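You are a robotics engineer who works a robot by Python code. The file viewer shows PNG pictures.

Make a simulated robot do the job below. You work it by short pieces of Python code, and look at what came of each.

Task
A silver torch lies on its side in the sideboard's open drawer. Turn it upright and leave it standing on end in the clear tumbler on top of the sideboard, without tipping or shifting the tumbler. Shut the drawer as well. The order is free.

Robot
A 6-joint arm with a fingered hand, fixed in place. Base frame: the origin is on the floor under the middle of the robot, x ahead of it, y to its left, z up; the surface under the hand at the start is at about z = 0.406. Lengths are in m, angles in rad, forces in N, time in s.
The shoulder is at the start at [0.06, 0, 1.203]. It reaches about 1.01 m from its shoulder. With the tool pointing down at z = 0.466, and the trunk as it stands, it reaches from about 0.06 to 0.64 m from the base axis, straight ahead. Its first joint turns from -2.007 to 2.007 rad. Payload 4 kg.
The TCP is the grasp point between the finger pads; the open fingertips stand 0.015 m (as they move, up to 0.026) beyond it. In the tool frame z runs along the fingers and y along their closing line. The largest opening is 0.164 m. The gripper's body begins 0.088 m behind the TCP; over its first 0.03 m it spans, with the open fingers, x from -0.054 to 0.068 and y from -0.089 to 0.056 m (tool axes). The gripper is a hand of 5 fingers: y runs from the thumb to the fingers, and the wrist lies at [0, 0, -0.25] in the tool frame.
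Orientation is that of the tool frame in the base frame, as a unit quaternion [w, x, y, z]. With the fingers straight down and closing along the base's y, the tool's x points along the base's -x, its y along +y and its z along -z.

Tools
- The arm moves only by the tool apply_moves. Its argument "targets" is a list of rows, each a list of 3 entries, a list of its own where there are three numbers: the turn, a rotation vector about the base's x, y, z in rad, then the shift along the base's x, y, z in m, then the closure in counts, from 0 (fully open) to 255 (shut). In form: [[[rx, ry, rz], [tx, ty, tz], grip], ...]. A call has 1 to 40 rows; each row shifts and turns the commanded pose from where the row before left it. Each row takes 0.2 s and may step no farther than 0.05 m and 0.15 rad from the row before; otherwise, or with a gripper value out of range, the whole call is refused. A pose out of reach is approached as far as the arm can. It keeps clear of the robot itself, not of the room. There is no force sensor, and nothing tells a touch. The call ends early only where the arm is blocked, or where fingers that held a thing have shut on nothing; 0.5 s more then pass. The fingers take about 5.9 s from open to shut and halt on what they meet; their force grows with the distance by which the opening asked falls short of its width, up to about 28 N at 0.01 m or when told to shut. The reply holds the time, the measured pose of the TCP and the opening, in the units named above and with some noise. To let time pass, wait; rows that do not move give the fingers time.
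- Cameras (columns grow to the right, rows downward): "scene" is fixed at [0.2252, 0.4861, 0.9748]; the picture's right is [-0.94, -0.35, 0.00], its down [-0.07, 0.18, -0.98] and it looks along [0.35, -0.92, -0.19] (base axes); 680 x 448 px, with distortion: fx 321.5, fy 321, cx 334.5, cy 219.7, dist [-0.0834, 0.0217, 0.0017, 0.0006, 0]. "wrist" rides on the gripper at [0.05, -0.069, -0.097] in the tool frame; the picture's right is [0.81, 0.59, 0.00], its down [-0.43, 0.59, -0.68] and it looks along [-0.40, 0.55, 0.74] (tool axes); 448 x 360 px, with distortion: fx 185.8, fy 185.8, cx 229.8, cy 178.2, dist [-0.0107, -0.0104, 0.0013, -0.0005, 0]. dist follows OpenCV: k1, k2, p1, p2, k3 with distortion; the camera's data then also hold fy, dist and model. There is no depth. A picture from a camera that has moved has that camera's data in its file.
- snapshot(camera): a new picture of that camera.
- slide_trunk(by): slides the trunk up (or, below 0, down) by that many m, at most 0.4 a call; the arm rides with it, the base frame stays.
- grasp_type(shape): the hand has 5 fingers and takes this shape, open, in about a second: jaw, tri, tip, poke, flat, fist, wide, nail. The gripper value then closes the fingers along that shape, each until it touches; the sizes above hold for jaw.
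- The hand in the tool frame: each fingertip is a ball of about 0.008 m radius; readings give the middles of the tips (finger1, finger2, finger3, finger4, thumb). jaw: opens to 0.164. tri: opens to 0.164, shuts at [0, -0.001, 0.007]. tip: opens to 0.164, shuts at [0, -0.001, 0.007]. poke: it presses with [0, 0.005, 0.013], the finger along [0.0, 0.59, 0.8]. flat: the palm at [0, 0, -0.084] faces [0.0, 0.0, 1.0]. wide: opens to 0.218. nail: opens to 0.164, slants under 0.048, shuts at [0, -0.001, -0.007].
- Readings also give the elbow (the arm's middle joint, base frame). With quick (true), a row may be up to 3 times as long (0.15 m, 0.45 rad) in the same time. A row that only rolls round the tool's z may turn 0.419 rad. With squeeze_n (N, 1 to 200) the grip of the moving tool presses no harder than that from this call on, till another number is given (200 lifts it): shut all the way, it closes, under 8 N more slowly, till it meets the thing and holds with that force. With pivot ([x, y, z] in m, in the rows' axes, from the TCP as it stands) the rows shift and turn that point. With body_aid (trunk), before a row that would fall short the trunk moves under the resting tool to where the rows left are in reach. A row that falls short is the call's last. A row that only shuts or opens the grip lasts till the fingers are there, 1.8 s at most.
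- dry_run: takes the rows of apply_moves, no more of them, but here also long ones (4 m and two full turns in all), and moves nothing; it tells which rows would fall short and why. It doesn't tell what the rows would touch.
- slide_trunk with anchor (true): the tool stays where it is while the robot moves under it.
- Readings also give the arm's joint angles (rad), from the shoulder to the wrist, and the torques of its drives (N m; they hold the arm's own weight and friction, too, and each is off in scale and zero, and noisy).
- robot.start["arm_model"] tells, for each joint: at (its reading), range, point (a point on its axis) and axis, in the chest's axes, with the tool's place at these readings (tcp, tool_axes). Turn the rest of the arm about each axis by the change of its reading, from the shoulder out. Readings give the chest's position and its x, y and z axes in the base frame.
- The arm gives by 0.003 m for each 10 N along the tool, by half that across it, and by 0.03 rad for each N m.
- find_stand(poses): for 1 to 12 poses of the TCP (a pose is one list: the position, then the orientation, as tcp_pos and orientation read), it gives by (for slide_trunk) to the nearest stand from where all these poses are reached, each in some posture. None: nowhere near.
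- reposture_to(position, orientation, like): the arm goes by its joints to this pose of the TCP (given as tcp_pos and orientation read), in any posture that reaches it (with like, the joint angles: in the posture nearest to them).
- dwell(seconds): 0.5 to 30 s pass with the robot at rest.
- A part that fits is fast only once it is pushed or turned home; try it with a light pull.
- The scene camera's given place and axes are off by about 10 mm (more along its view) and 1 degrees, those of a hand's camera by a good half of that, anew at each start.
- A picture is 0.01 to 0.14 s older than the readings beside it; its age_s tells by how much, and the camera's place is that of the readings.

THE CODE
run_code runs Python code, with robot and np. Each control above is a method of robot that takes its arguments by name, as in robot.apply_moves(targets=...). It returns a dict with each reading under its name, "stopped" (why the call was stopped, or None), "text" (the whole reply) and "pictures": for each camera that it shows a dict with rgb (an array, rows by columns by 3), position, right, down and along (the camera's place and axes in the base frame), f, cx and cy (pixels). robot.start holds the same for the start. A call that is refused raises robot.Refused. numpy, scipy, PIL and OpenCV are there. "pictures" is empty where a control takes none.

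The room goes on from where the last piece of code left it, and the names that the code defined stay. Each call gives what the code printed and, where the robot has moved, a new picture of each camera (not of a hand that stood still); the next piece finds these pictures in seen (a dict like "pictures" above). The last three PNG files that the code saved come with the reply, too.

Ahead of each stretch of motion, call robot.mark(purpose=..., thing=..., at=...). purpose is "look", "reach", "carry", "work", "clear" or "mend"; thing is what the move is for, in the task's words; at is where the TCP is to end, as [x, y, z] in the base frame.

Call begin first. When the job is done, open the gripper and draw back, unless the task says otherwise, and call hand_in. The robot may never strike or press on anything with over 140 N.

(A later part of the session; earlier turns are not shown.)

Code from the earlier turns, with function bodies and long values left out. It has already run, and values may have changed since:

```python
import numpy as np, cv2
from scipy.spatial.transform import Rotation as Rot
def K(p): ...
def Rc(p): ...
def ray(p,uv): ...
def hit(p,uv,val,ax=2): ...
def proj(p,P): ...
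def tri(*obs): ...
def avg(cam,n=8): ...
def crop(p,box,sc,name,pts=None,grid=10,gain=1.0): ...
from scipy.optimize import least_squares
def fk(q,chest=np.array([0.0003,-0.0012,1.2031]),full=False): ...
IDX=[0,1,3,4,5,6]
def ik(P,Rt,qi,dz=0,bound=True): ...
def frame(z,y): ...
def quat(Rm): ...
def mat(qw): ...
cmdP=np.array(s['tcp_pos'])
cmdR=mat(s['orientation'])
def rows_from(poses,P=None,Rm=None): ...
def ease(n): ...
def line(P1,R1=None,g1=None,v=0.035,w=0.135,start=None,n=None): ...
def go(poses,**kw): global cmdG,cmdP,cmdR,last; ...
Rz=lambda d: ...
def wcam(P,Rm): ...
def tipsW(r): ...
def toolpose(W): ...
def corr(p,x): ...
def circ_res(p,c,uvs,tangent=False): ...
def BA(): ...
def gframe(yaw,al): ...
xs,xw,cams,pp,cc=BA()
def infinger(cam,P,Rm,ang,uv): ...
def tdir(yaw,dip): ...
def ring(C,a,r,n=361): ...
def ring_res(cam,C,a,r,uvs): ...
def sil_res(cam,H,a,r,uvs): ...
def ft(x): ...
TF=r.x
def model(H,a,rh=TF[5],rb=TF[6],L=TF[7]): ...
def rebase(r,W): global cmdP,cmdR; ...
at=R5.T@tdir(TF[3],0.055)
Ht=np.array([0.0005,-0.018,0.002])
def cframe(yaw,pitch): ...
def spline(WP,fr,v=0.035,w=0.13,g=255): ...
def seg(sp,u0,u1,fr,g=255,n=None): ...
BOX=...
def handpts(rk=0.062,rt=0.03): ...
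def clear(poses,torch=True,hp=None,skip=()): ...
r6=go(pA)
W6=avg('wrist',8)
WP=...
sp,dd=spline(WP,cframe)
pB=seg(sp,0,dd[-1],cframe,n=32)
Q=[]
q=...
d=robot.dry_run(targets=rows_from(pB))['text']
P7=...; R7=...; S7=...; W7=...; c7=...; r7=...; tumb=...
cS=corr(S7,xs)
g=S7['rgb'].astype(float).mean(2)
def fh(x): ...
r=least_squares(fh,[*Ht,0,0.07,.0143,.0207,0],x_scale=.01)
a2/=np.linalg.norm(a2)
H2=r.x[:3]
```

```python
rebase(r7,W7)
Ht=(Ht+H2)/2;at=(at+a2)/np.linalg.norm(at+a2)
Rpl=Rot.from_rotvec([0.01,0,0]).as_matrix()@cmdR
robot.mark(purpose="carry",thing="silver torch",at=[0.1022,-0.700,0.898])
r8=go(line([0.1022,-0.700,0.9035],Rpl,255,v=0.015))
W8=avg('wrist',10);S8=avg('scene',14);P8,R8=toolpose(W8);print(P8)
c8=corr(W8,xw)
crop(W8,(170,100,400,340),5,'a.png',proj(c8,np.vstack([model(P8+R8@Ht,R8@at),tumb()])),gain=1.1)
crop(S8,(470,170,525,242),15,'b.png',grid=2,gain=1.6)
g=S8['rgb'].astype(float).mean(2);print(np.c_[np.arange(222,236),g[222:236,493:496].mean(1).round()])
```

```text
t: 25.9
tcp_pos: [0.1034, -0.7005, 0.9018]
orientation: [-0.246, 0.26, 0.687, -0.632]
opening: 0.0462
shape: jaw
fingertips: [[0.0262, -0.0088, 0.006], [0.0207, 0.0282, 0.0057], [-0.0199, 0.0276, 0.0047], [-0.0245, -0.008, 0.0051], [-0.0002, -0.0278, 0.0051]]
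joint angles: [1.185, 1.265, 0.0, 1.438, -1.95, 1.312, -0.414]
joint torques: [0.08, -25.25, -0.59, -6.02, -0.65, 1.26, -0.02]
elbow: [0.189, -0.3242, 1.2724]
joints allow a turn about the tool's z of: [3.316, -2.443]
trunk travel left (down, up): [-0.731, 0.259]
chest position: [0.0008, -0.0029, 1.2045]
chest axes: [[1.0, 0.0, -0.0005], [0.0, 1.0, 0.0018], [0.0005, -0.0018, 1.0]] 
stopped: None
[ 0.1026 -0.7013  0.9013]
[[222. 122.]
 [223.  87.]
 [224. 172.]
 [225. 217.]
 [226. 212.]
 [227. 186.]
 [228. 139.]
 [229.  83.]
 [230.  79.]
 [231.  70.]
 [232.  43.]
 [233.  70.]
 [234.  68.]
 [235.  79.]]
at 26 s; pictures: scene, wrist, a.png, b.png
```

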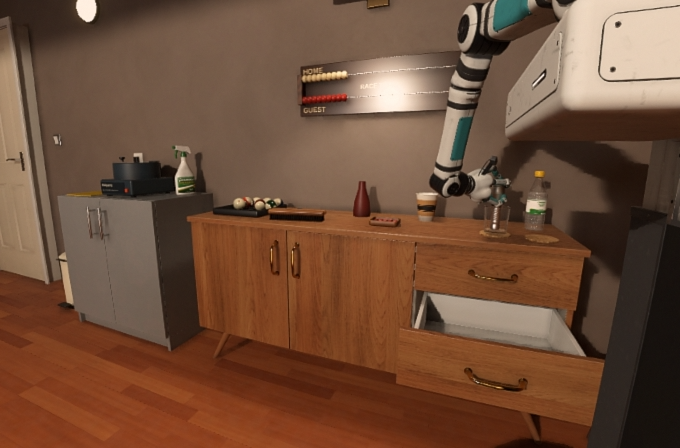

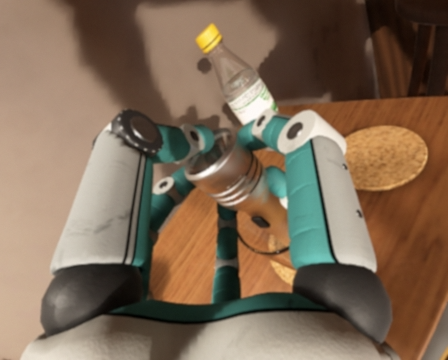

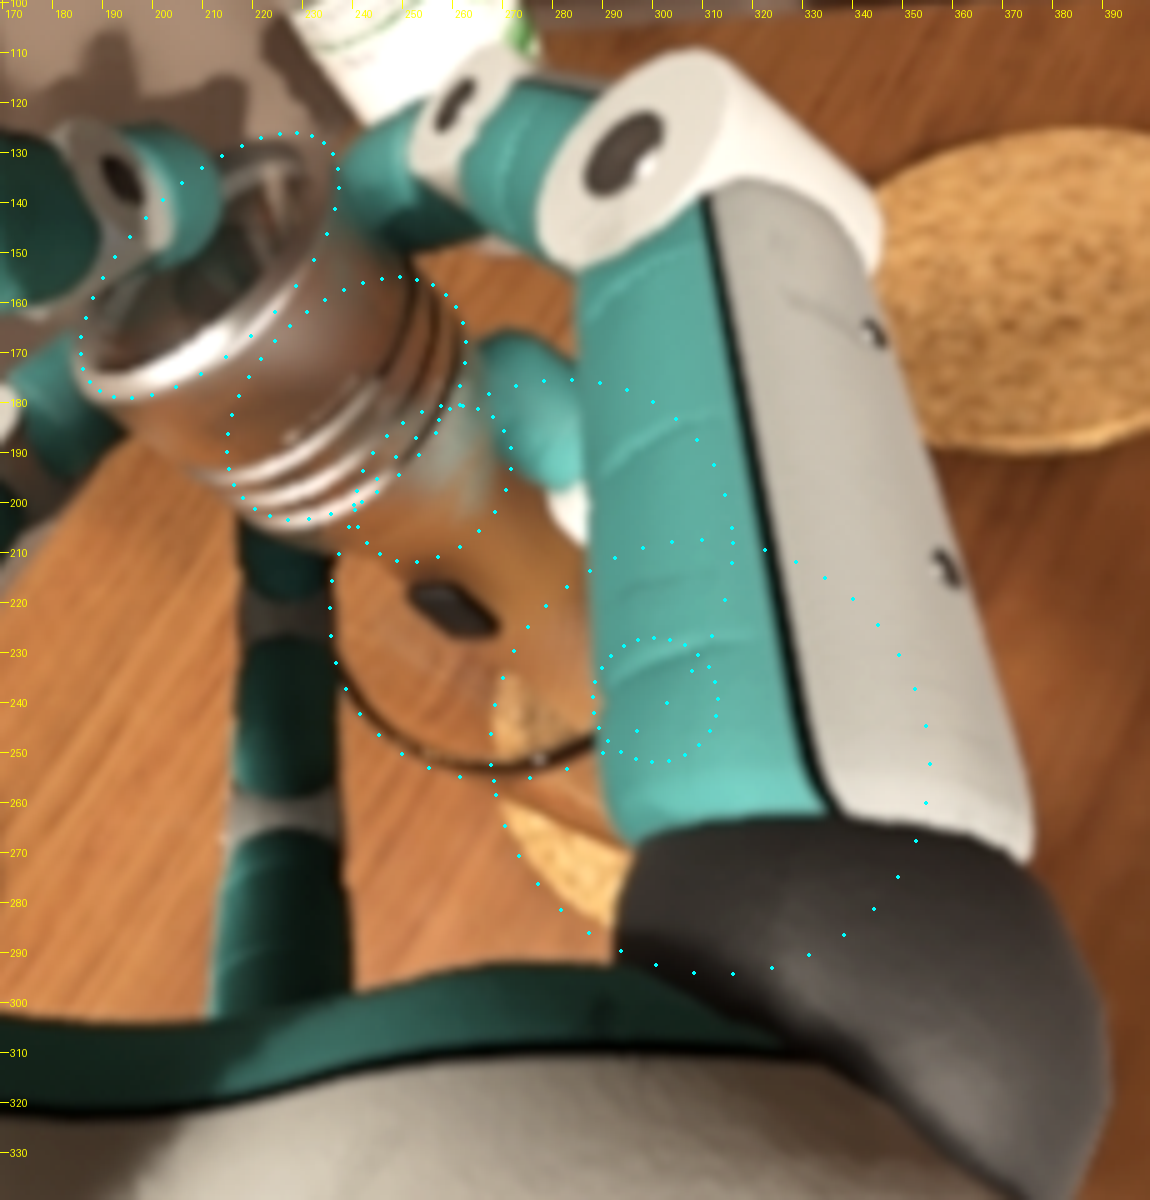

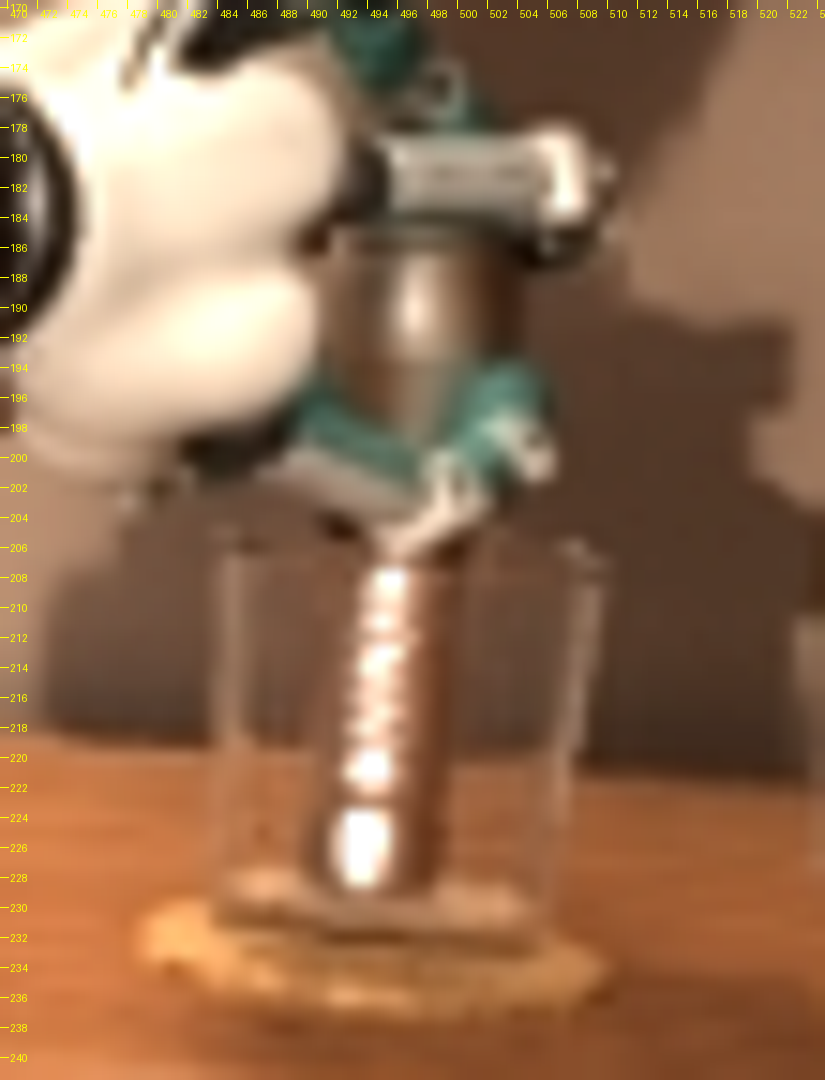

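```python
rebase(r8,W8)
r9=go(line(cmdP+[0,0,-0.0042],None,255,n=3))
W9=avg('wrist',10);S9=avg('scene',14);P9,R9=toolpose(W9);print(P9)
c9=corr(W9,xw)
crop(W9,(170,100,400,340),5,'a.png',proj(c9,np.vstack([model(P9+R9@Ht,R9@at),tumb()])),gain=1.1)
crop(S9,(470,170,525,242),15,'b.png',grid=2,gain=1.6)
g=S9['rgb'].astype(float).mean(2);print(np.c_[np.arange(222,236),g[222:236,493:496].mean(1).round()])
print(infinger(cS,P9,R9,54,(498.3,203.7)))
```

```text
t: 26.6
tcp_pos: [0.1034, -0.7006, 0.9007]
orientation: [-0.246, 0.261, 0.686, -0.633]
opening: 0.0469
shape: jaw
fingertips: [[0.0262, -0.0088, 0.006], [0.0207, 0.0282, 0.0057], [-0.0208, 0.0269, 0.0059], [-0.0238, -0.0086, 0.0054], [-0.0002, -0.0278, 0.0051]]
joint angles: [1.183, 1.272, 0.0, 1.429, -1.95, 1.316, -0.415]
joint torques: [0.36, -21.36, -0.5, -4.83, -0.15, 0.03, -0.15]
elbow: [0.1909, -0.3214, 1.2718]
joints allow a turn about the tool's z of: [3.316, -2.443]
trunk travel left (down, up): [-0.731, 0.259]
chest position: [0.0003, -0.0008, 1.2038]
chest axes: [[1.0, 0.0, -0.0004], [0.0, 1.0, 0.0011], [0.0004, -0.0011, 1.0]] 
stopped: None
[ 0.1034 -0.7013  0.9   ]
[[222. 132.]
 [223.  90.]
 [224. 165.]
 [225. 215.]
 [226. 212.]
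 [227. 190.]
 [228. 145.]
 [229.  87.]
 [230.  79.]
 [231.  69.]
 [232.  43.]
 [233.  70.]
 [234.  68.]
 [235.  80.]]
[ 0.0668 -0.0405]
at 27 s; pictures: scene, wrist, a.png, b.png
```

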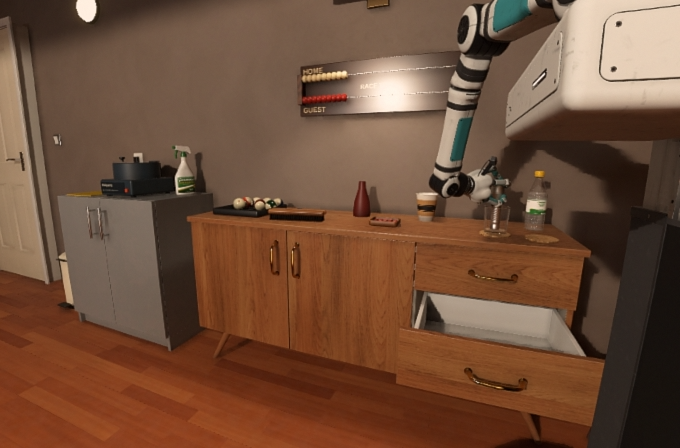

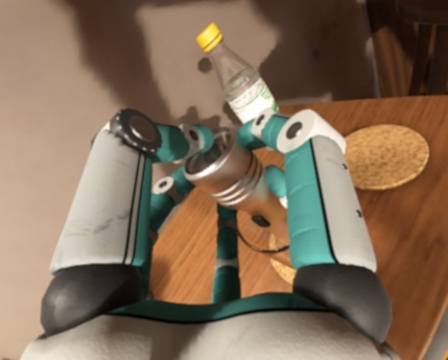

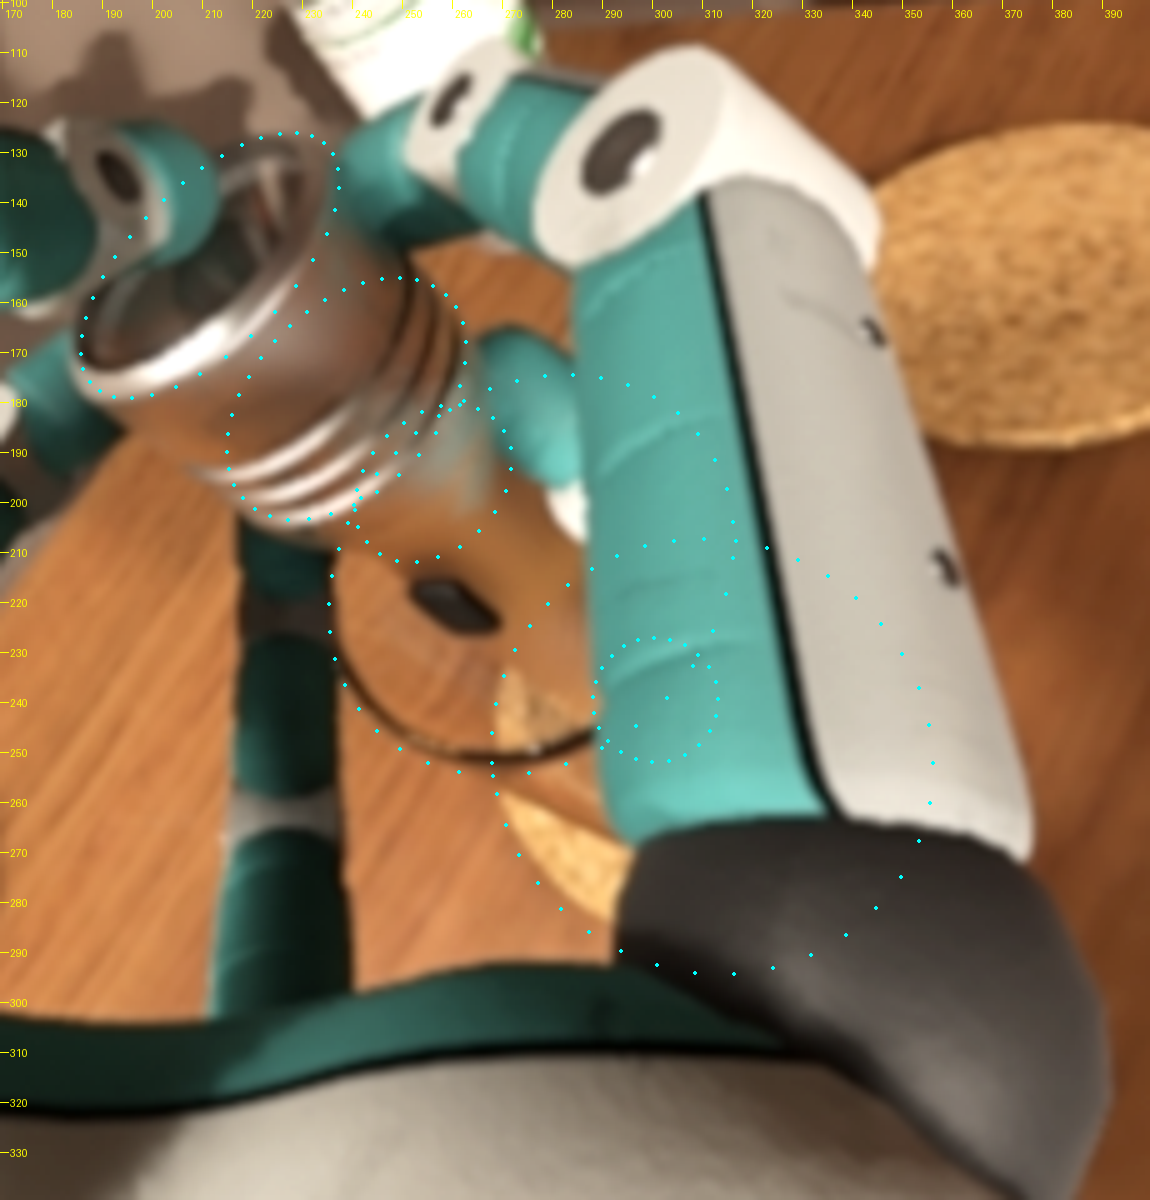

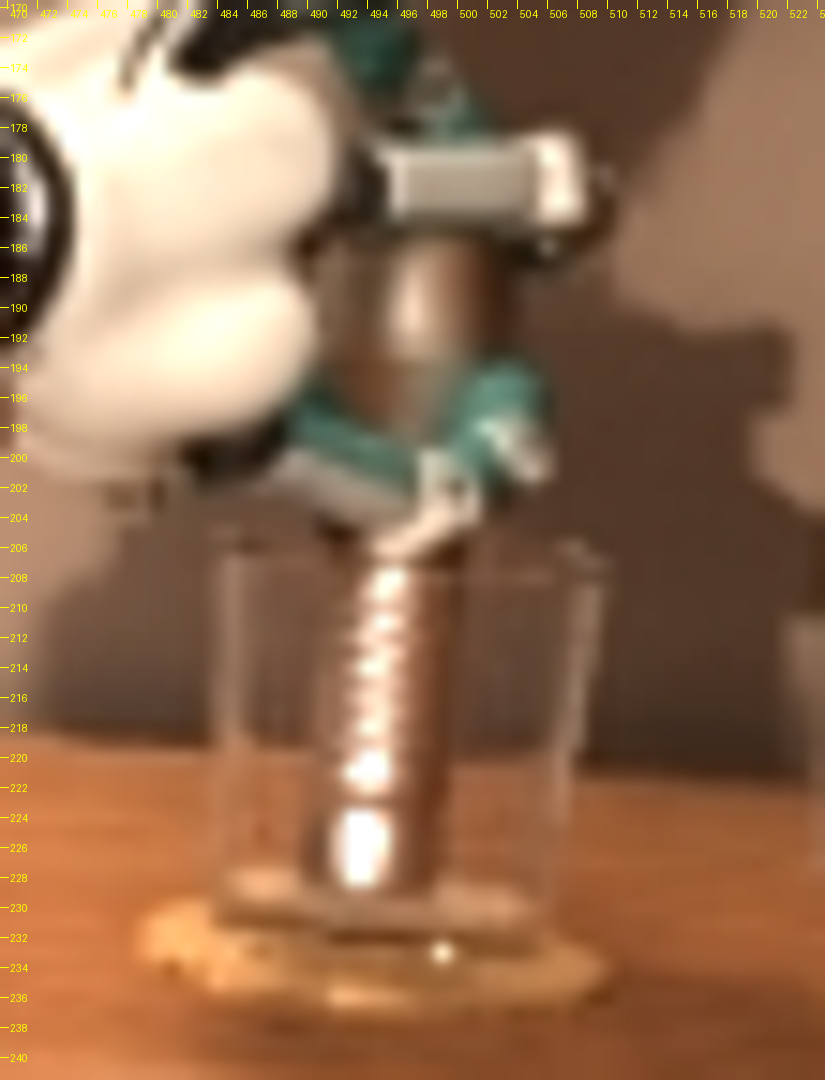

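```python
P=cmdP.copy();up=np.array([0,0,1.])
robot.mark(purpose="clear",thing="silver torch",at=[0.17,-0.625,0.925])
r10=go([(P+up*.002,cmdR,185),(P+up*.002,cmdR,154),(P+up*.004,cmdR,146),(P+up*.006,cmdR,138),(P+up*.008,cmdR,130),(P+up*.010,cmdR,124)])
W10=avg('wrist',10);S10=avg('scene',14);P10,R10=toolpose(W10);print(P10)
c10=corr(W10,xw)
crop(W10,(130,80,360,320),5,'a.png',proj(c10,np.vstack([model(P9+R9@Ht,R9@at),tumb()])),gain=1.1)
crop(S10,(465,165,525,242),15,'b.png',grid=2,gain=1.6)
```

```text
t: 29.0
tcp_pos: [0.103, -0.699, 0.9073]
orientation: [-0.246, 0.261, 0.688, -0.631]
opening: 0.0836
shape: jaw
fingertips: [[0.0484, -0.0148, 0.0055], [0.03, 0.0422, 0.0062], [-0.0303, 0.0409, 0.0067], [-0.0467, -0.0145, 0.0071], [0.0001, -0.0501, 0.0068]]
joint angles: [1.183, 1.246, 0.0, 1.456, -1.948, 1.311, -0.417]
joint torques: [0.27, -25.2, -0.19, -5.95, -0.55, 1.32, 0.0]
elbow: [0.1942, -0.3203, 1.279]
joints allow a turn about the tool's z of: [3.316, -2.443]
trunk travel left (down, up): [-0.731, 0.259]
chest position: [0.0004, -0.0017, 1.2029]
chest axes: [[1.0, 0.0, -0.0005], [0.0, 1.0, 0.0016], [0.0005, -0.0016, 1.0]] 
stopped: None
[ 0.1035 -0.6988  0.9086]
at 29 s; pictures: scene, wrist, a.png, b.png
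```

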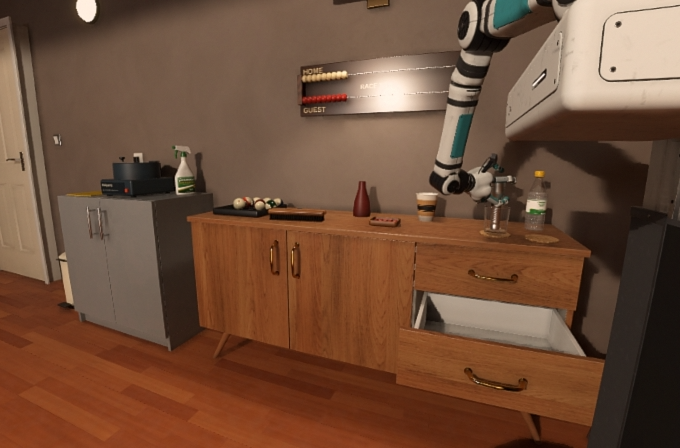

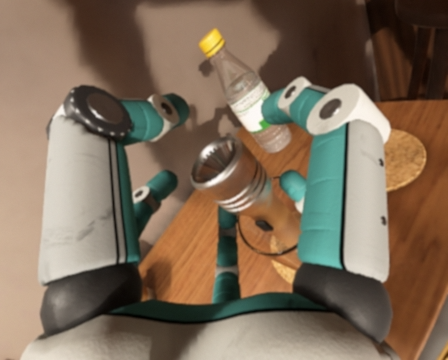

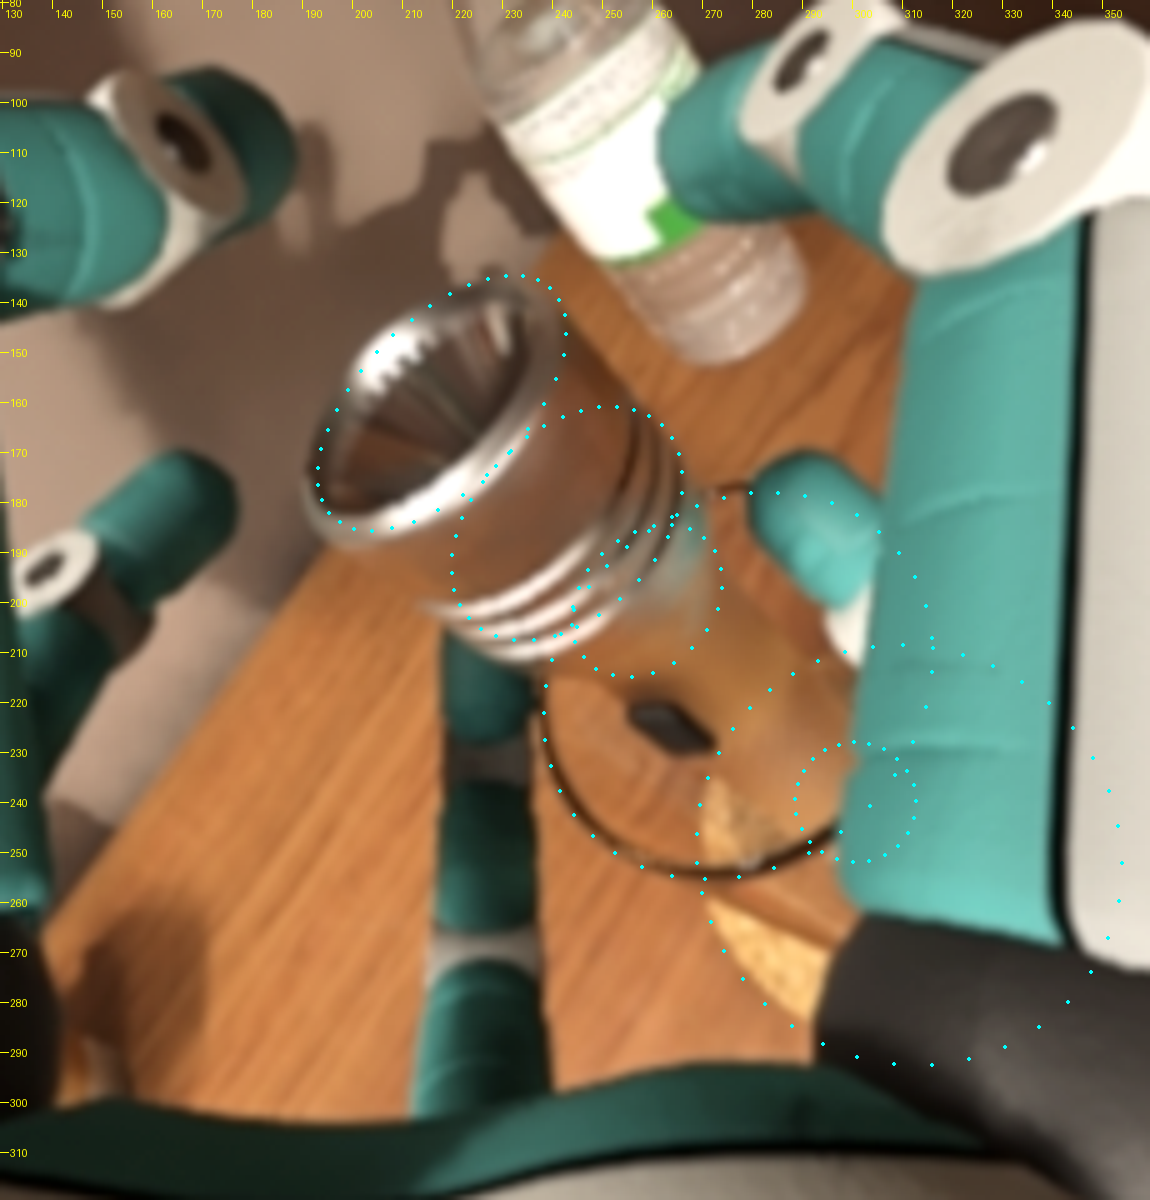

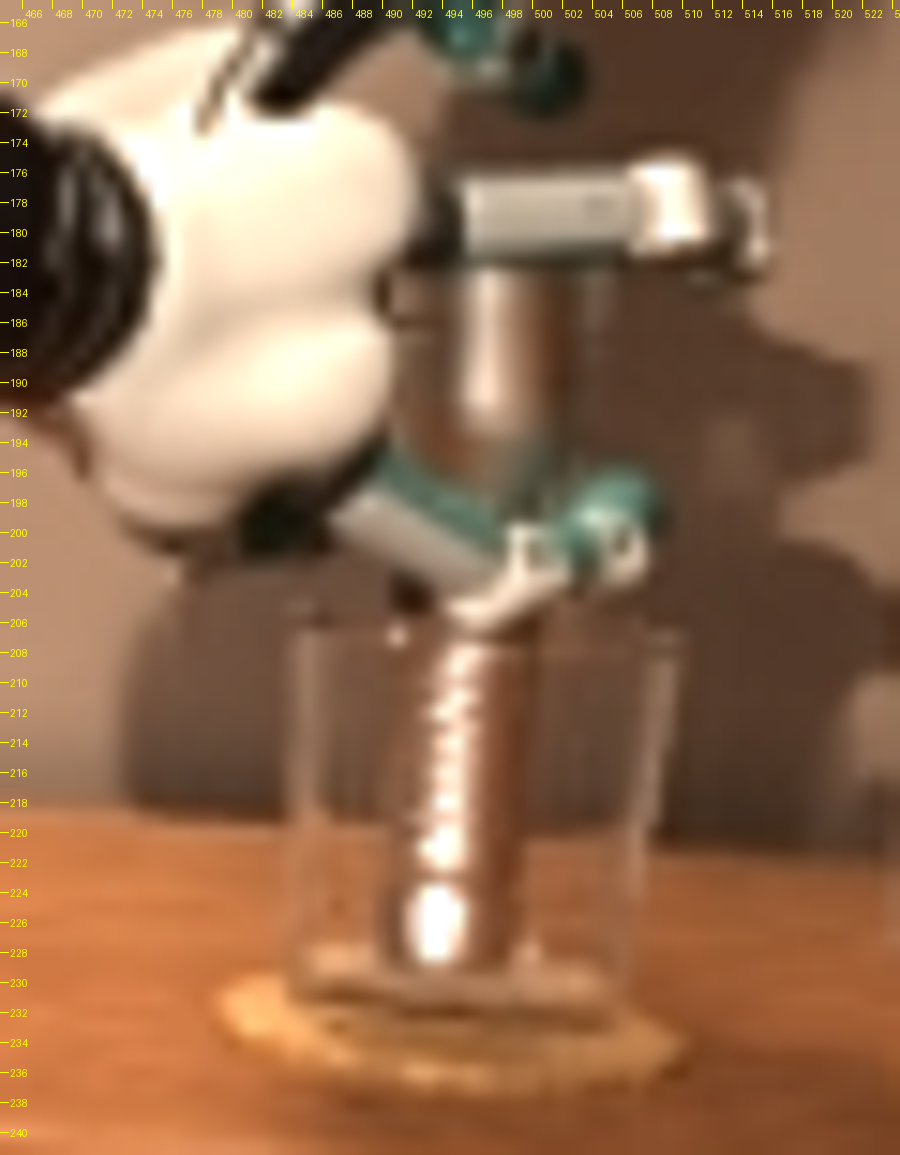

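```python
rebase(r10,W10)
print([hit(cS,uv,-0.318,1) for uv in [(467.5,370.5),(522.5,382),(399.5,328),(395.5,383),(604,362)]])
for z in [0.2,0.3]: print([hit(cams['W0'],uv,z).round(2) for uv in [(249,108),(262,138),(295,152),(305,81)]])
for x in [0.11,0.22]:
  for yaw in [125,140,155,170]:
    for pitch in [45,55,65]:
        q=np.array([1.0,1.7,0,1.3,-2.0,1.2,-0.2]);out=[];es=[]
        for y in [-0.28,-0.43,-0.585]:
            q,e=ik(np.array([x,y,0.50]),cframe(yaw,pitch),q);out.append(q[IDX].round(2).tolist());es.append(e)
        c=clear([(np.array([x,-0.577,0.5]),cframe(yaw,pitch),255)],False,handpts(0.045,0.008))
        if max(es)<1e-3: print(x,yaw,pitch,out[0],out[2],c['handle'][0],c['cab'][0])
```

```text
[array([ 0.1715, -0.318 ,  0.4535]), array([ 0.0423, -0.318 ,  0.4507]), array([ 0.3513, -0.318 ,  0.5404]), array([ 0.3542, -0.318 ,  0.3692]), array([-0.116 , -0.318 ,  0.5399])]
[array([ 0.25, -0.17,  0.2 ]), array([0.28, 0.03, 0.2 ]), array([0.16, 0.25, 0.2 ]), array([-0.06, -0.12,  0.2 ])]
[array([ 0.23, -0.21,  0.3 ]), array([ 0.27, -0.02,  0.3 ]), array([0.15, 0.17, 0.3 ]), array([-0.04, -0.17,  0.3 ])]
0.11 125 45 [0.74, 1.82, 1.58, -1.62, 0.76, 0.38] [1.19, 2.0, 0.67, -1.32, 0.79, -0.67] -0.01 -0.006
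0.11 125 55 [0.64, 1.92, 1.44, -1.4, 0.91, 0.26] [1.14, 2.28, 0.23, -1.3, 0.99, -0.78] 0.004 -0.001
0.11 140 45 [0.72, 1.85, 1.66, -1.94, 0.86, 0.5] [1.22, 1.9, 0.94, -1.78, 0.68, -0.42] -0.008 -0.005
0.11 140 55 [0.59, 1.95, 1.53, -1.7, 0.96, 0.41] [1.17, 2.02, 0.8, -1.8, 0.85, -0.38] 0.008 -0.001
0.11 140 65 [0.5, 2.05, 1.36, -1.5, 1.1, 0.3] [1.13, 2.21, 0.53, -1.79, 1.0, -0.44] 0.024 0.005
0.11 155 45 [0.76, 1.89, 1.72, -2.24, 1.02, 0.53] [1.29, 1.86, 1.09, -2.26, 0.65, -0.21] -0.016 -0.004
0.11 155 55 [0.6, 1.99, 1.6, -2.0, 1.1, 0.5] [1.24, 1.96, 1.01, -2.27, 0.84, -0.17] 0.003 0.005
0.11 155 65 [0.47, 2.1, 1.45, -1.78, 1.18, 0.44] [1.2, 2.09, 0.84, -2.25, 1.0, -0.17] 0.022 0.013
0.11 170 45 [0.92, 1.94, 1.76, -2.56, 1.22, 0.43] [1.38, 1.84, 1.18, -2.72, 0.67, -0.07] -0.019 -0.005
0.11 170 55 [0.74, 2.05, 1.65, -2.34, 1.31, 0.48] [1.35, 1.93, 1.12, -2.72, 0.87, -0.05] -0.006 0.005
0.11 170 65 [0.56, 2.16, 1.5, -2.12, 1.37, 0.49] [1.33, 2.06, 0.99, -2.7, 1.04, -0.05] 0.014 0.015
0.22 140 45 [0.49, 1.81, 1.49, -1.52, 0.76, 0.22] [1.02, 2.02, 0.63, -1.37, 0.75, -0.71] -0.002 -0.005
0.22 155 45 [0.47, 1.82, 1.58, -1.86, 0.83, 0.36] [1.07, 1.92, 0.9, -1.86, 0.64, -0.45] -0.016 -0.004
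0.22 155 55 [0.36, 1.92, 1.45, -1.66, 0.96, 0.28] [1.02, 2.03, 0.78, -1.9, 0.81, -0.39] 0.005 0.005
0.22 155 65 [0.28, 2.04, 1.28, -1.5, 1.11, 0.19] [0.98, 2.22, 0.5, -1.89, 0.96, -0.44] 0.026 0.013
0.22 170 45 [0.51, 1.85, 1.66, -2.18, 0.96, 0.43] [1.14, 1.87, 1.05, -2.36, 0.61, -0.22] -0.019 -0.005
0.22 170 55 [0.38, 1.95, 1.54, -1.99, 1.07, 0.4] [1.1, 1.97, 0.97, -2.39, 0.8, -0.17] -0.006 0.005
0.22 170 65 [0.28, 2.06, 1.39, -1.81, 1.19, 0.33] [1.07, 2.1, 0.81, -2.38, 0.96, -0.17] 0.014 0.015
at 29 s; pictures: none, as the robot has not moved
```

```python
zb=-cmdR[:,2];print(zb,Rot.from_matrix(cmdR@cframe(138,85.6).T).as_rotvec())
WP=np.array([[*cmdP,138,85.6],[*(cmdP+zb*.035),138,85.6],[*(cmdP+zb*.075),138,84.5],[0.20,-0.53,0.885,141,76],[0.19,-0.385,0.75,148,68],[0.15,-0.288,0.60,154,66],[0.125,-0.283,0.525,155,66],[0.12,-0.29,0.507,155,66]])
sp,dd=spline(WP,cframe);print(dd)
n=27;w=np.minimum(np.minimum(np.arange(n)*.6+.8,n-np.arange(n)-.3),3.5);us=np.cumsum(w)/w.sum()*dd[-1]
pC=[(sp(u)[:3],cframe(*sp(u)[3:]),float(np.clip(124+(i-7)*7.5,124,235))) for i,u in enumerate(us)]
BOX['dh']=([0.035,-0.32,0.445],[0.18,-0.27,0.46]);BOX['front']=([-0.14,-0.35,0.36],[0.355,-0.318,0.542])
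print(clear(pC[:14],False,handpts(0.072,0.05)));print(clear(pC[14:21],False,handpts(0.062,0.035)));print(clear(pC[21:],False,handpts(0.05,0.015)))
q=np.array(r10['joint angles'])
for p,r,g in pC:
    q,e=ik(p,r,q);print(p.round(3),q.round(2),round(e,4),g)
print(robot.dry_run(targets=rows_from(pC+line([0.12,-0.58,0.507],start=pC[-1])))['text'])
```

```text
[0.6682 0.7394 0.083 ] [ 0.0112  0.0029 -0.0011]
[ 0.      1.      2.1429  5.7448 11.4125 16.6426 18.9059 19.4759]
{'cab': (0.12, 0), 'top': (0.093, 7), 'handle': (0.157, 13), 'front': (0.195, 13), 'tumb': (0.016, 0), 'bottle': (0.119, 0), 'cup': (0.139, 0), 'dh': (0.279, 13)}
{'cab': (0.164, 0), 'top': (0.145, 0), 'handle': (0.163, 0), 'front': (0.051, 6), 'tumb': (0.236, 0), 'bottle': (0.399, 0), 'cup': (0.373, 0), 'dh': (0.129, 6)}
{'cab': (0.28, 0), 'top': (0.29, 0), 'handle': (0.234, 0), 'front': (0.006, 5), 'tumb': (0.374, 0), 'bottle': (0.51, 0), 'cup': (0.521, 0), 'dh': (0.016, 5)}
[ 0.108 -0.694  0.908] [ 1.17  1.25  0.    1.46 -1.94  1.32 -0.4 ] 0.0 124.0
[ 0.116 -0.685  0.909] [ 1.15  1.24  0.    1.48 -1.93  1.33 -0.39] 0.0 124.0
[ 0.127 -0.673  0.911] [ 1.12  1.23  0.    1.51 -1.9   1.35 -0.38] 0.0 124.0
[ 0.142 -0.657  0.913] [ 1.09  1.21  0.    1.55 -1.87  1.36 -0.37] 0.0 124.0
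[ 0.158 -0.636  0.914] [ 1.04  1.18  0.    1.6  -1.82  1.36 -0.36] 0.0 124.0
[ 0.173 -0.611  0.911] [ 0.99  1.15  0.    1.66 -1.78  1.36 -0.33] 0.0 124.0
[ 0.186 -0.583  0.904] [ 0.94  1.12  0.    1.73 -1.74  1.34 -0.3 ] 0.0 124.0
[ 0.196 -0.556  0.895] [ 0.9   1.1   0.    1.79 -1.71  1.32 -0.25] 0.0 124.0
[ 0.2   -0.53   0.885] [ 0.86  1.09  0.    1.85 -1.7   1.29 -0.21] 0.0 131.5
[ 0.2   -0.507  0.873] [ 0.83  1.09  0.    1.91 -1.7   1.28 -0.15] 0.0 139.0
[ 0.199 -0.484  0.856] [ 0.8   1.1   0.    1.95 -1.7   1.26 -0.09] 0.0 146.5
[ 0.198 -0.462  0.837] [ 0.77  1.13  0.    1.98 -1.7   1.25 -0.03] 0.0 154.0
[ 0.196 -0.44   0.815] [ 0.74  1.18  0.    2.   -1.71  1.23  0.03] 0.0 161.5
[ 0.194 -0.419  0.791] [ 0.71  1.23  0.    2.01 -1.72  1.22  0.1 ] 0.0 169.0
[ 0.192 -0.4    0.768] [ 0.67  1.29  0.    2.   -1.72  1.21  0.16] 0.0 176.5
[ 0.189 -0.381  0.746] [ 0.63  1.35  0.    1.99 -1.73  1.21  0.21] 0.0 184.0
[ 0.186 -0.362  0.723] [ 0.59  1.41  0.    1.98 -1.72  1.2   0.27] 0.0 191.5
[ 0.18  -0.342  0.7  ] [ 0.55  1.48  0.    1.96 -1.72  1.2   0.32] 0.0 199.0
[ 0.174 -0.324  0.677] [ 0.5   1.56  0.    1.93 -1.72  1.19  0.37] 0.0 206.5
[ 0.166 -0.307  0.652] [ 0.46  1.63  0.    1.89 -1.71  1.18  0.41] 0.0 214.0
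[ 0.158 -0.295  0.627] [ 0.42  1.71  0.    1.84 -1.71  1.17  0.44] 0.0 221.5
[ 0.151 -0.288  0.602] [ 0.41  1.79  0.    1.77 -1.71  1.17  0.46] 0.0 229.0
[ 0.142 -0.285  0.575] [ 0.41  1.87  0.    1.69 -1.72  1.18  0.46] 0.0 235.0
[ 0.132 -0.284  0.546] [ 0.42  1.96  0.    1.6  -1.74  1.18  0.45] 0.0 235.0
[ 0.125 -0.283  0.525] [ 0.44  2.02  0.    1.52 -1.74  1.19  0.43] 0.0 235.0
[ 0.121 -0.287  0.512] [ 0.47  2.06  0.    1.47 -1.77  1.2   0.42] 0.0 235.0
[ 0.12  -0.29   0.507] [ 0.49  2.08  0.    1.44 -1.78  1.2   0.41] 0.0 235.0
would fall short: row 25, 26, 27, 28, 29, 30, 31, 32, 33, 34, 35, 36, 37 (row 25: the arm would meet the robot's body; short by 0.01 m and 0.0 rad; the last pose is in reach with the trunk moved by -0.05 m; with body_aid the robot looks for a place from which the rows are in reach)
fingertips at the last pose, as now bent (base frame): [[0.071, -0.571, 0.518], [0.097, -0.558, 0.466], [0.151, -0.584, 0.467], [0.157, -0.612, 0.518], [0.108, -0.605, 0.55]]
at 29 s; pictures: scene, wrist
```

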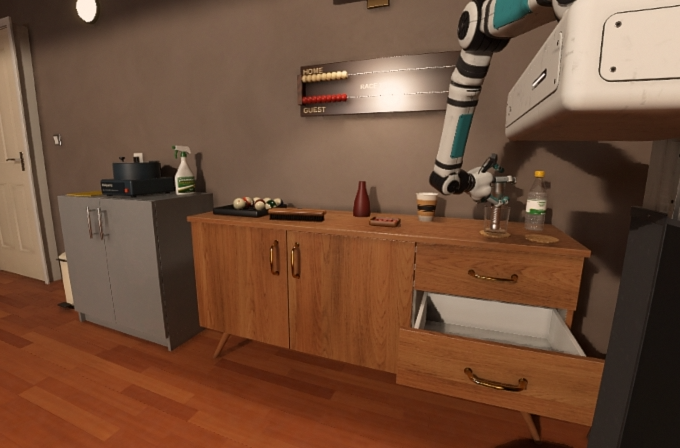

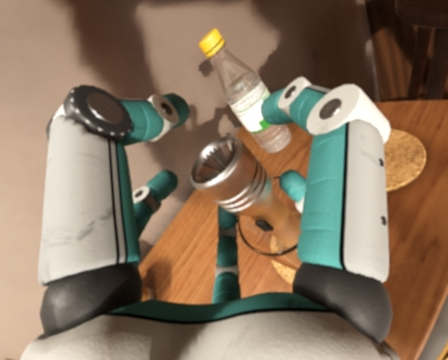

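```python
def planC(x,yaw,pit,z=0.51):
    WP=np.array([[*cmdP,138,85.3],[*(cmdP+zb*.035),138,85.3],[*(cmdP+zb*.075),138,84],[0.20,-0.53,0.885,141,74],[0.19,-0.385,0.75,(141+yaw)/2,(74+2*pit)/3],[x+0.025,-0.286,0.60,yaw,pit+1],[x+.004,-0.28,z+.02,yaw,pit],[x,-0.286,z,yaw,pit]])
    sp,dd=spline(WP,cframe)
    n=27;w=np.minimum(np.minimum(np.arange(n)*.6+.8,n-np.arange(n)-.3),3.5);us=np.cumsum(w)/w.sum()*dd[-1]
    return [(sp(u)[:3],cframe(*sp(u)[3:]),float(np.clip(124+(i-7)*7.5,124,235))) for i,u in enumerate(us)]
for x,yaw,pit,pe,z in [(0.13,155,55,55,.5),(0.13,155,55,62,.505),(0.15,155,58,58,.505),(0.15,155,60,60,.505),(0.13,155,52,60,.505),(0.15,150,56,56,.5),(0.18,155,60,60,.505)]:
    pc=planC(x,yaw,pit,z);pd=line([x,-0.578,z],cframe(yaw,pe),start=pc[-1])
    c=clear(pd,False,handpts(0.047,0.014));c2=clear([(np.array([x,-0.30,z]),cframe(yaw,pe),0)],False,handpts(0.05,0.014))
    print(x,yaw,pit,pe,z,c['handle'],c['cab'],c2['dh'],robot.dry_run(targets=rows_from(pc+pd))['text'].split('\n')[0])
```

```text
0.13 155 55 55 0.5 (0.002, 9) (0.003, 9) (0.016, 0) would fall short: row 27, 28, 29, 30, 31, 32, 33, 34, 35, 36, 37 (row 27: the arm would meet the robot's body; short by 0.005 m and 0.0 rad; another posture of the arm reaches the last pose; with body_aid the robot looks for a place from which the rows are in reach)
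0.13 155 55 62 0.505 (0.013, 9) (0.007, 9) (0.015, 0) would fall short: row 28, 29, 30, 31, 32, 33, 34, 35, 36, 37 (row 28: the arm would meet the robot's body; short by 0.011 m and 0.0 rad; the last pose is in reach with the trunk moved by -0.05 m; with body_aid the robot looks for a place from which the rows are in reach)
0.15 155 58 58 0.505 (0.006, 9) (0.004, 9) (0.024, 0) would fall short: row 28, 29, 30, 31, 32, 33, 34, 35, 36, 37 (row 28: the arm would meet the robot's body; short by 0.006 m and 0.0 rad; the last pose is in reach with the trunk moved by -0.05 m; with body_aid the robot looks for a place from which the rows are in reach)
0.15 155 60 60 0.505 (0.01, 9) (0.005, 9) (0.022, 0) would fall short: row 27, 28, 29, 30, 31, 32, 33, 34, 35, 36, 37 (row 27: the arm would meet the robot's body; short by 0.003 m and 0.0 rad; the last pose is in reach with the trunk moved by -0.05 m; with body_aid the robot looks for a place from which the rows are in reach)
0.13 155 52 60 0.505 (0.01, 9) (0.005, 9) (0.017, 0) would fall short: row 29, 30, 31, 32, 33, 34, 35, 36, 37 (row 29: the arm would meet the robot's body; short by 0.028 m and 0.017 rad; the last pose is in reach with the trunk moved by -0.05 m; with body_aid the robot looks for a place from which the rows are in reach)
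0.15 150 56 56 0.5 (0.006, 9) (0.002, 9) (0.019, 0) would fall short: row 29, 30, 31, 32, 33, 34, 35, 36, 37 (row 29: the arm would meet the robot's body; short by 0.015 m and 0.0 rad; the last pose is in reach with the trunk moved by -0.05 m; with body_aid the robot looks for a place from which the rows are in reach)
0.18 155 60 60 0.505 (0.01, 9) (0.005, 9) (0.024, 0) would fall short: row 29, 30, 31, 32, 33, 34, 35, 36, 37 (row 29: the arm would meet the robot's body; short by 0.009 m and 0.0 rad; the last pose is in reach with the trunk moved by -0.05 m; with body_aid the robot looks for a place from which the rows are in reach)
at 29 s; pictures: scene, wrist
```

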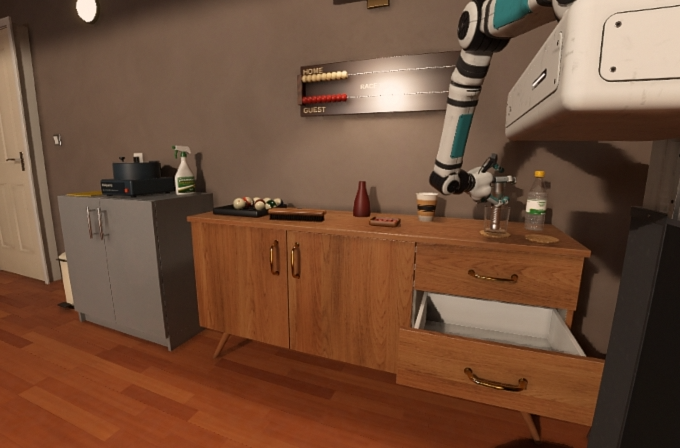

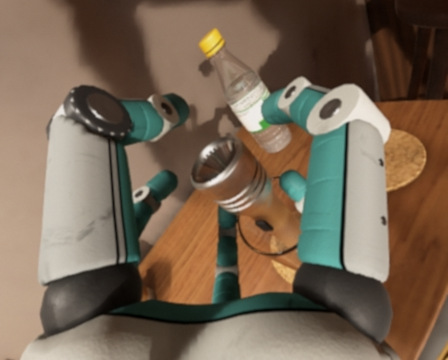

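```python
DZ=0.18
WP=np.array([[*cmdP,138,85.3],[*(cmdP+zb*.035),138,85.3],[*(cmdP+zb*.075),138,84],[0.185,-0.54,0.89,141,76],[0.165,-0.385,0.79,149,68],[0.125,-0.282,0.508+DZ,155,66]])
sp,dd=spline(WP,cframe);n=22;w=np.minimum(np.minimum(np.arange(n)*.6+.8,n-np.arange(n)-.3),3.5);us=np.cumsum(w)/w.sum()*dd[-1]
pC=[(sp(u)[:3],cframe(*sp(u)[3:]),float(np.clip(124+(i-6)*8,124,235))) for i,u in enumerate(us)]
print(clear(pC,False,handpts(0.072,0.05)))
pd=line([0.125,-0.585,0.508+DZ],start=pC[-1])
q=np.array(r10['joint angles']);Q=[]
for p,r,g in pC+pd:
    q,e=ik(p,r,q);Q.append(q)
print(np.max(Q,0),np.min(Q,0),max(np.linalg.norm(r[1]) for r in rows_from(pC)))
print(robot.dry_run(targets=rows_from(pC+pd))['text'])
print(robot.find_stand(poses=[[0.125,y,0.508]+quat(cframe(155,66)) for y in [-0.282,-0.36,-0.45,-0.585]])['text'])
```

```text
{'cab': (0.121, 0), 'top': (0.094, 7), 'handle': (0.172, 12), 'front': (0.103, 21), 'tumb': (0.016, 0), 'bottle': (0.119, 0), 'cup': (0.139, 0), 'dh': (0.179, 21)}
[ 1.1726  1.5934  0.      2.1537 -1.738   1.355   0.5803] [ 0.4333  1.0624  0.      1.4631 -2.2872  1.1234 -0.4039] 0.02995863960534516
every row is in reach
fingertips at the last pose, as now bent (base frame): [[0.076, -0.576, 0.699], [0.102, -0.563, 0.647], [0.156, -0.589, 0.648], [0.162, -0.617, 0.699], [0.113, -0.61, 0.731]]
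by: -0.2
at 29 s; pictures: scene, wrist
```

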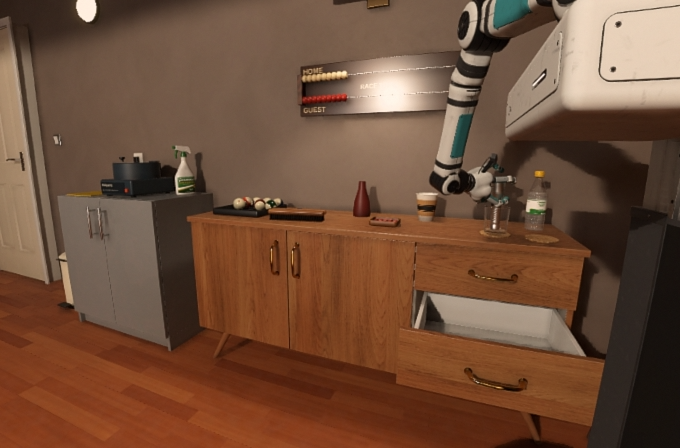

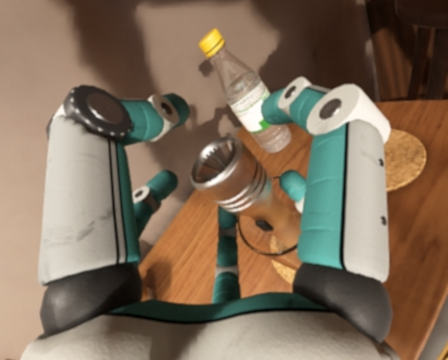

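```python
Pb=cmdP+zb*.07
robot.mark(purpose="clear",thing="silver torch",at=Pb.tolist())
r11=go(line(Pb,None,124,v=0.018))
W11=r11['pictures'].get('wrist')
WP=np.array([[*cmdP,138,85.3],[0.18,-0.54,0.89,141,77],[0.165,-0.385,0.79,149,68],[0.125,-0.282,0.508+DZ,155,66]])
sp,dd=spline(WP,cframe);pC=[(p,r,min(235,124+8*(i+1))) for i,(p,r,g) in enumerate(seg(sp,0,dd[-1],cframe,n=15))]
robot.mark(purpose="reach",thing="drawer",at=[0.125,-0.282,0.508])
r12=go(pC)
S12=avg('scene',10);W12=avg('wrist',6)
crop(S12,(380,150,620,420),4,'b.png',np.vstack([proj(cS,tumb())]))
crop(W12,(0,0,448,360),3,'a.png',proj(corr(W12,xw),[[x,y,z] for x in np.arange(-.135,.36,.03) for y,z in [(-0.318,0.5405),(-0.59,0.546)]]),grid=20)
```

```text
t: 30.5
tcp_pos: [0.1493, -0.649, 0.9151]
orientation: [-0.246, 0.261, 0.688, -0.631]
opening: 0.0835
shape: jaw
fingertips: [[0.0484, -0.0148, 0.0055], [0.0301, 0.041, 0.0067], [-0.0303, 0.0409, 0.0067], [-0.0467, -0.0145, 0.0071], [0.0001, -0.0501, 0.0068]]
joint angles: [1.066, 1.192, 0.0, 1.571, -1.852, 1.374, -0.374]
joint torques: [0.98, -23.88, -0.07, -5.87, -0.43, 1.32, -0.08]
elbow: [0.226, -0.3026, 1.2989]
joints allow a turn about the tool's z of: [3.316, -2.618]
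trunk travel left (down, up): [-0.731, 0.259]
chest position: [0.0008, -0.0014, 1.2029]
chest axes: [[1.0, 0.0, -0.0008], [0.0, 1.0, 0.0013], [0.0008, -0.0013, 1.0]] 
stopped: None
t: 34.1
tcp_pos: [0.1234, -0.284, 0.6911]
orientation: [-0.12, 0.185, 0.818, -0.531]
opening: 0.0132
shape: jaw
fingertips: [[0.0126, -0.0044, 0.0069], [0.0083, 0.0121, 0.0058], [-0.0079, 0.0118, 0.0074], [-0.013, -0.0033, 0.0063], [0.0003, -0.0157, 0.0058]]
joint angles: [0.445, 1.587, 0.0, 2.093, -1.796, 1.216, 0.579]
joint torques: [0.61, -15.9, -0.11, 3.9, 0.56, 0.93, -0.17]
elbow: [0.3762, -0.1505, 1.1588]
joints allow a turn about the tool's z of: [2.269, -3.491]
trunk travel left (down, up): [-0.731, 0.259]
chest position: [0.0014, 0.0002, 1.2027]
chest axes: [[1.0, 0.0, -0.001], [0.0, 1.0, 0.0], [0.001, 0.0, 1.0]] 
stopped: None
at 34 s; pictures: scene, wrist, b.png, a.png
```

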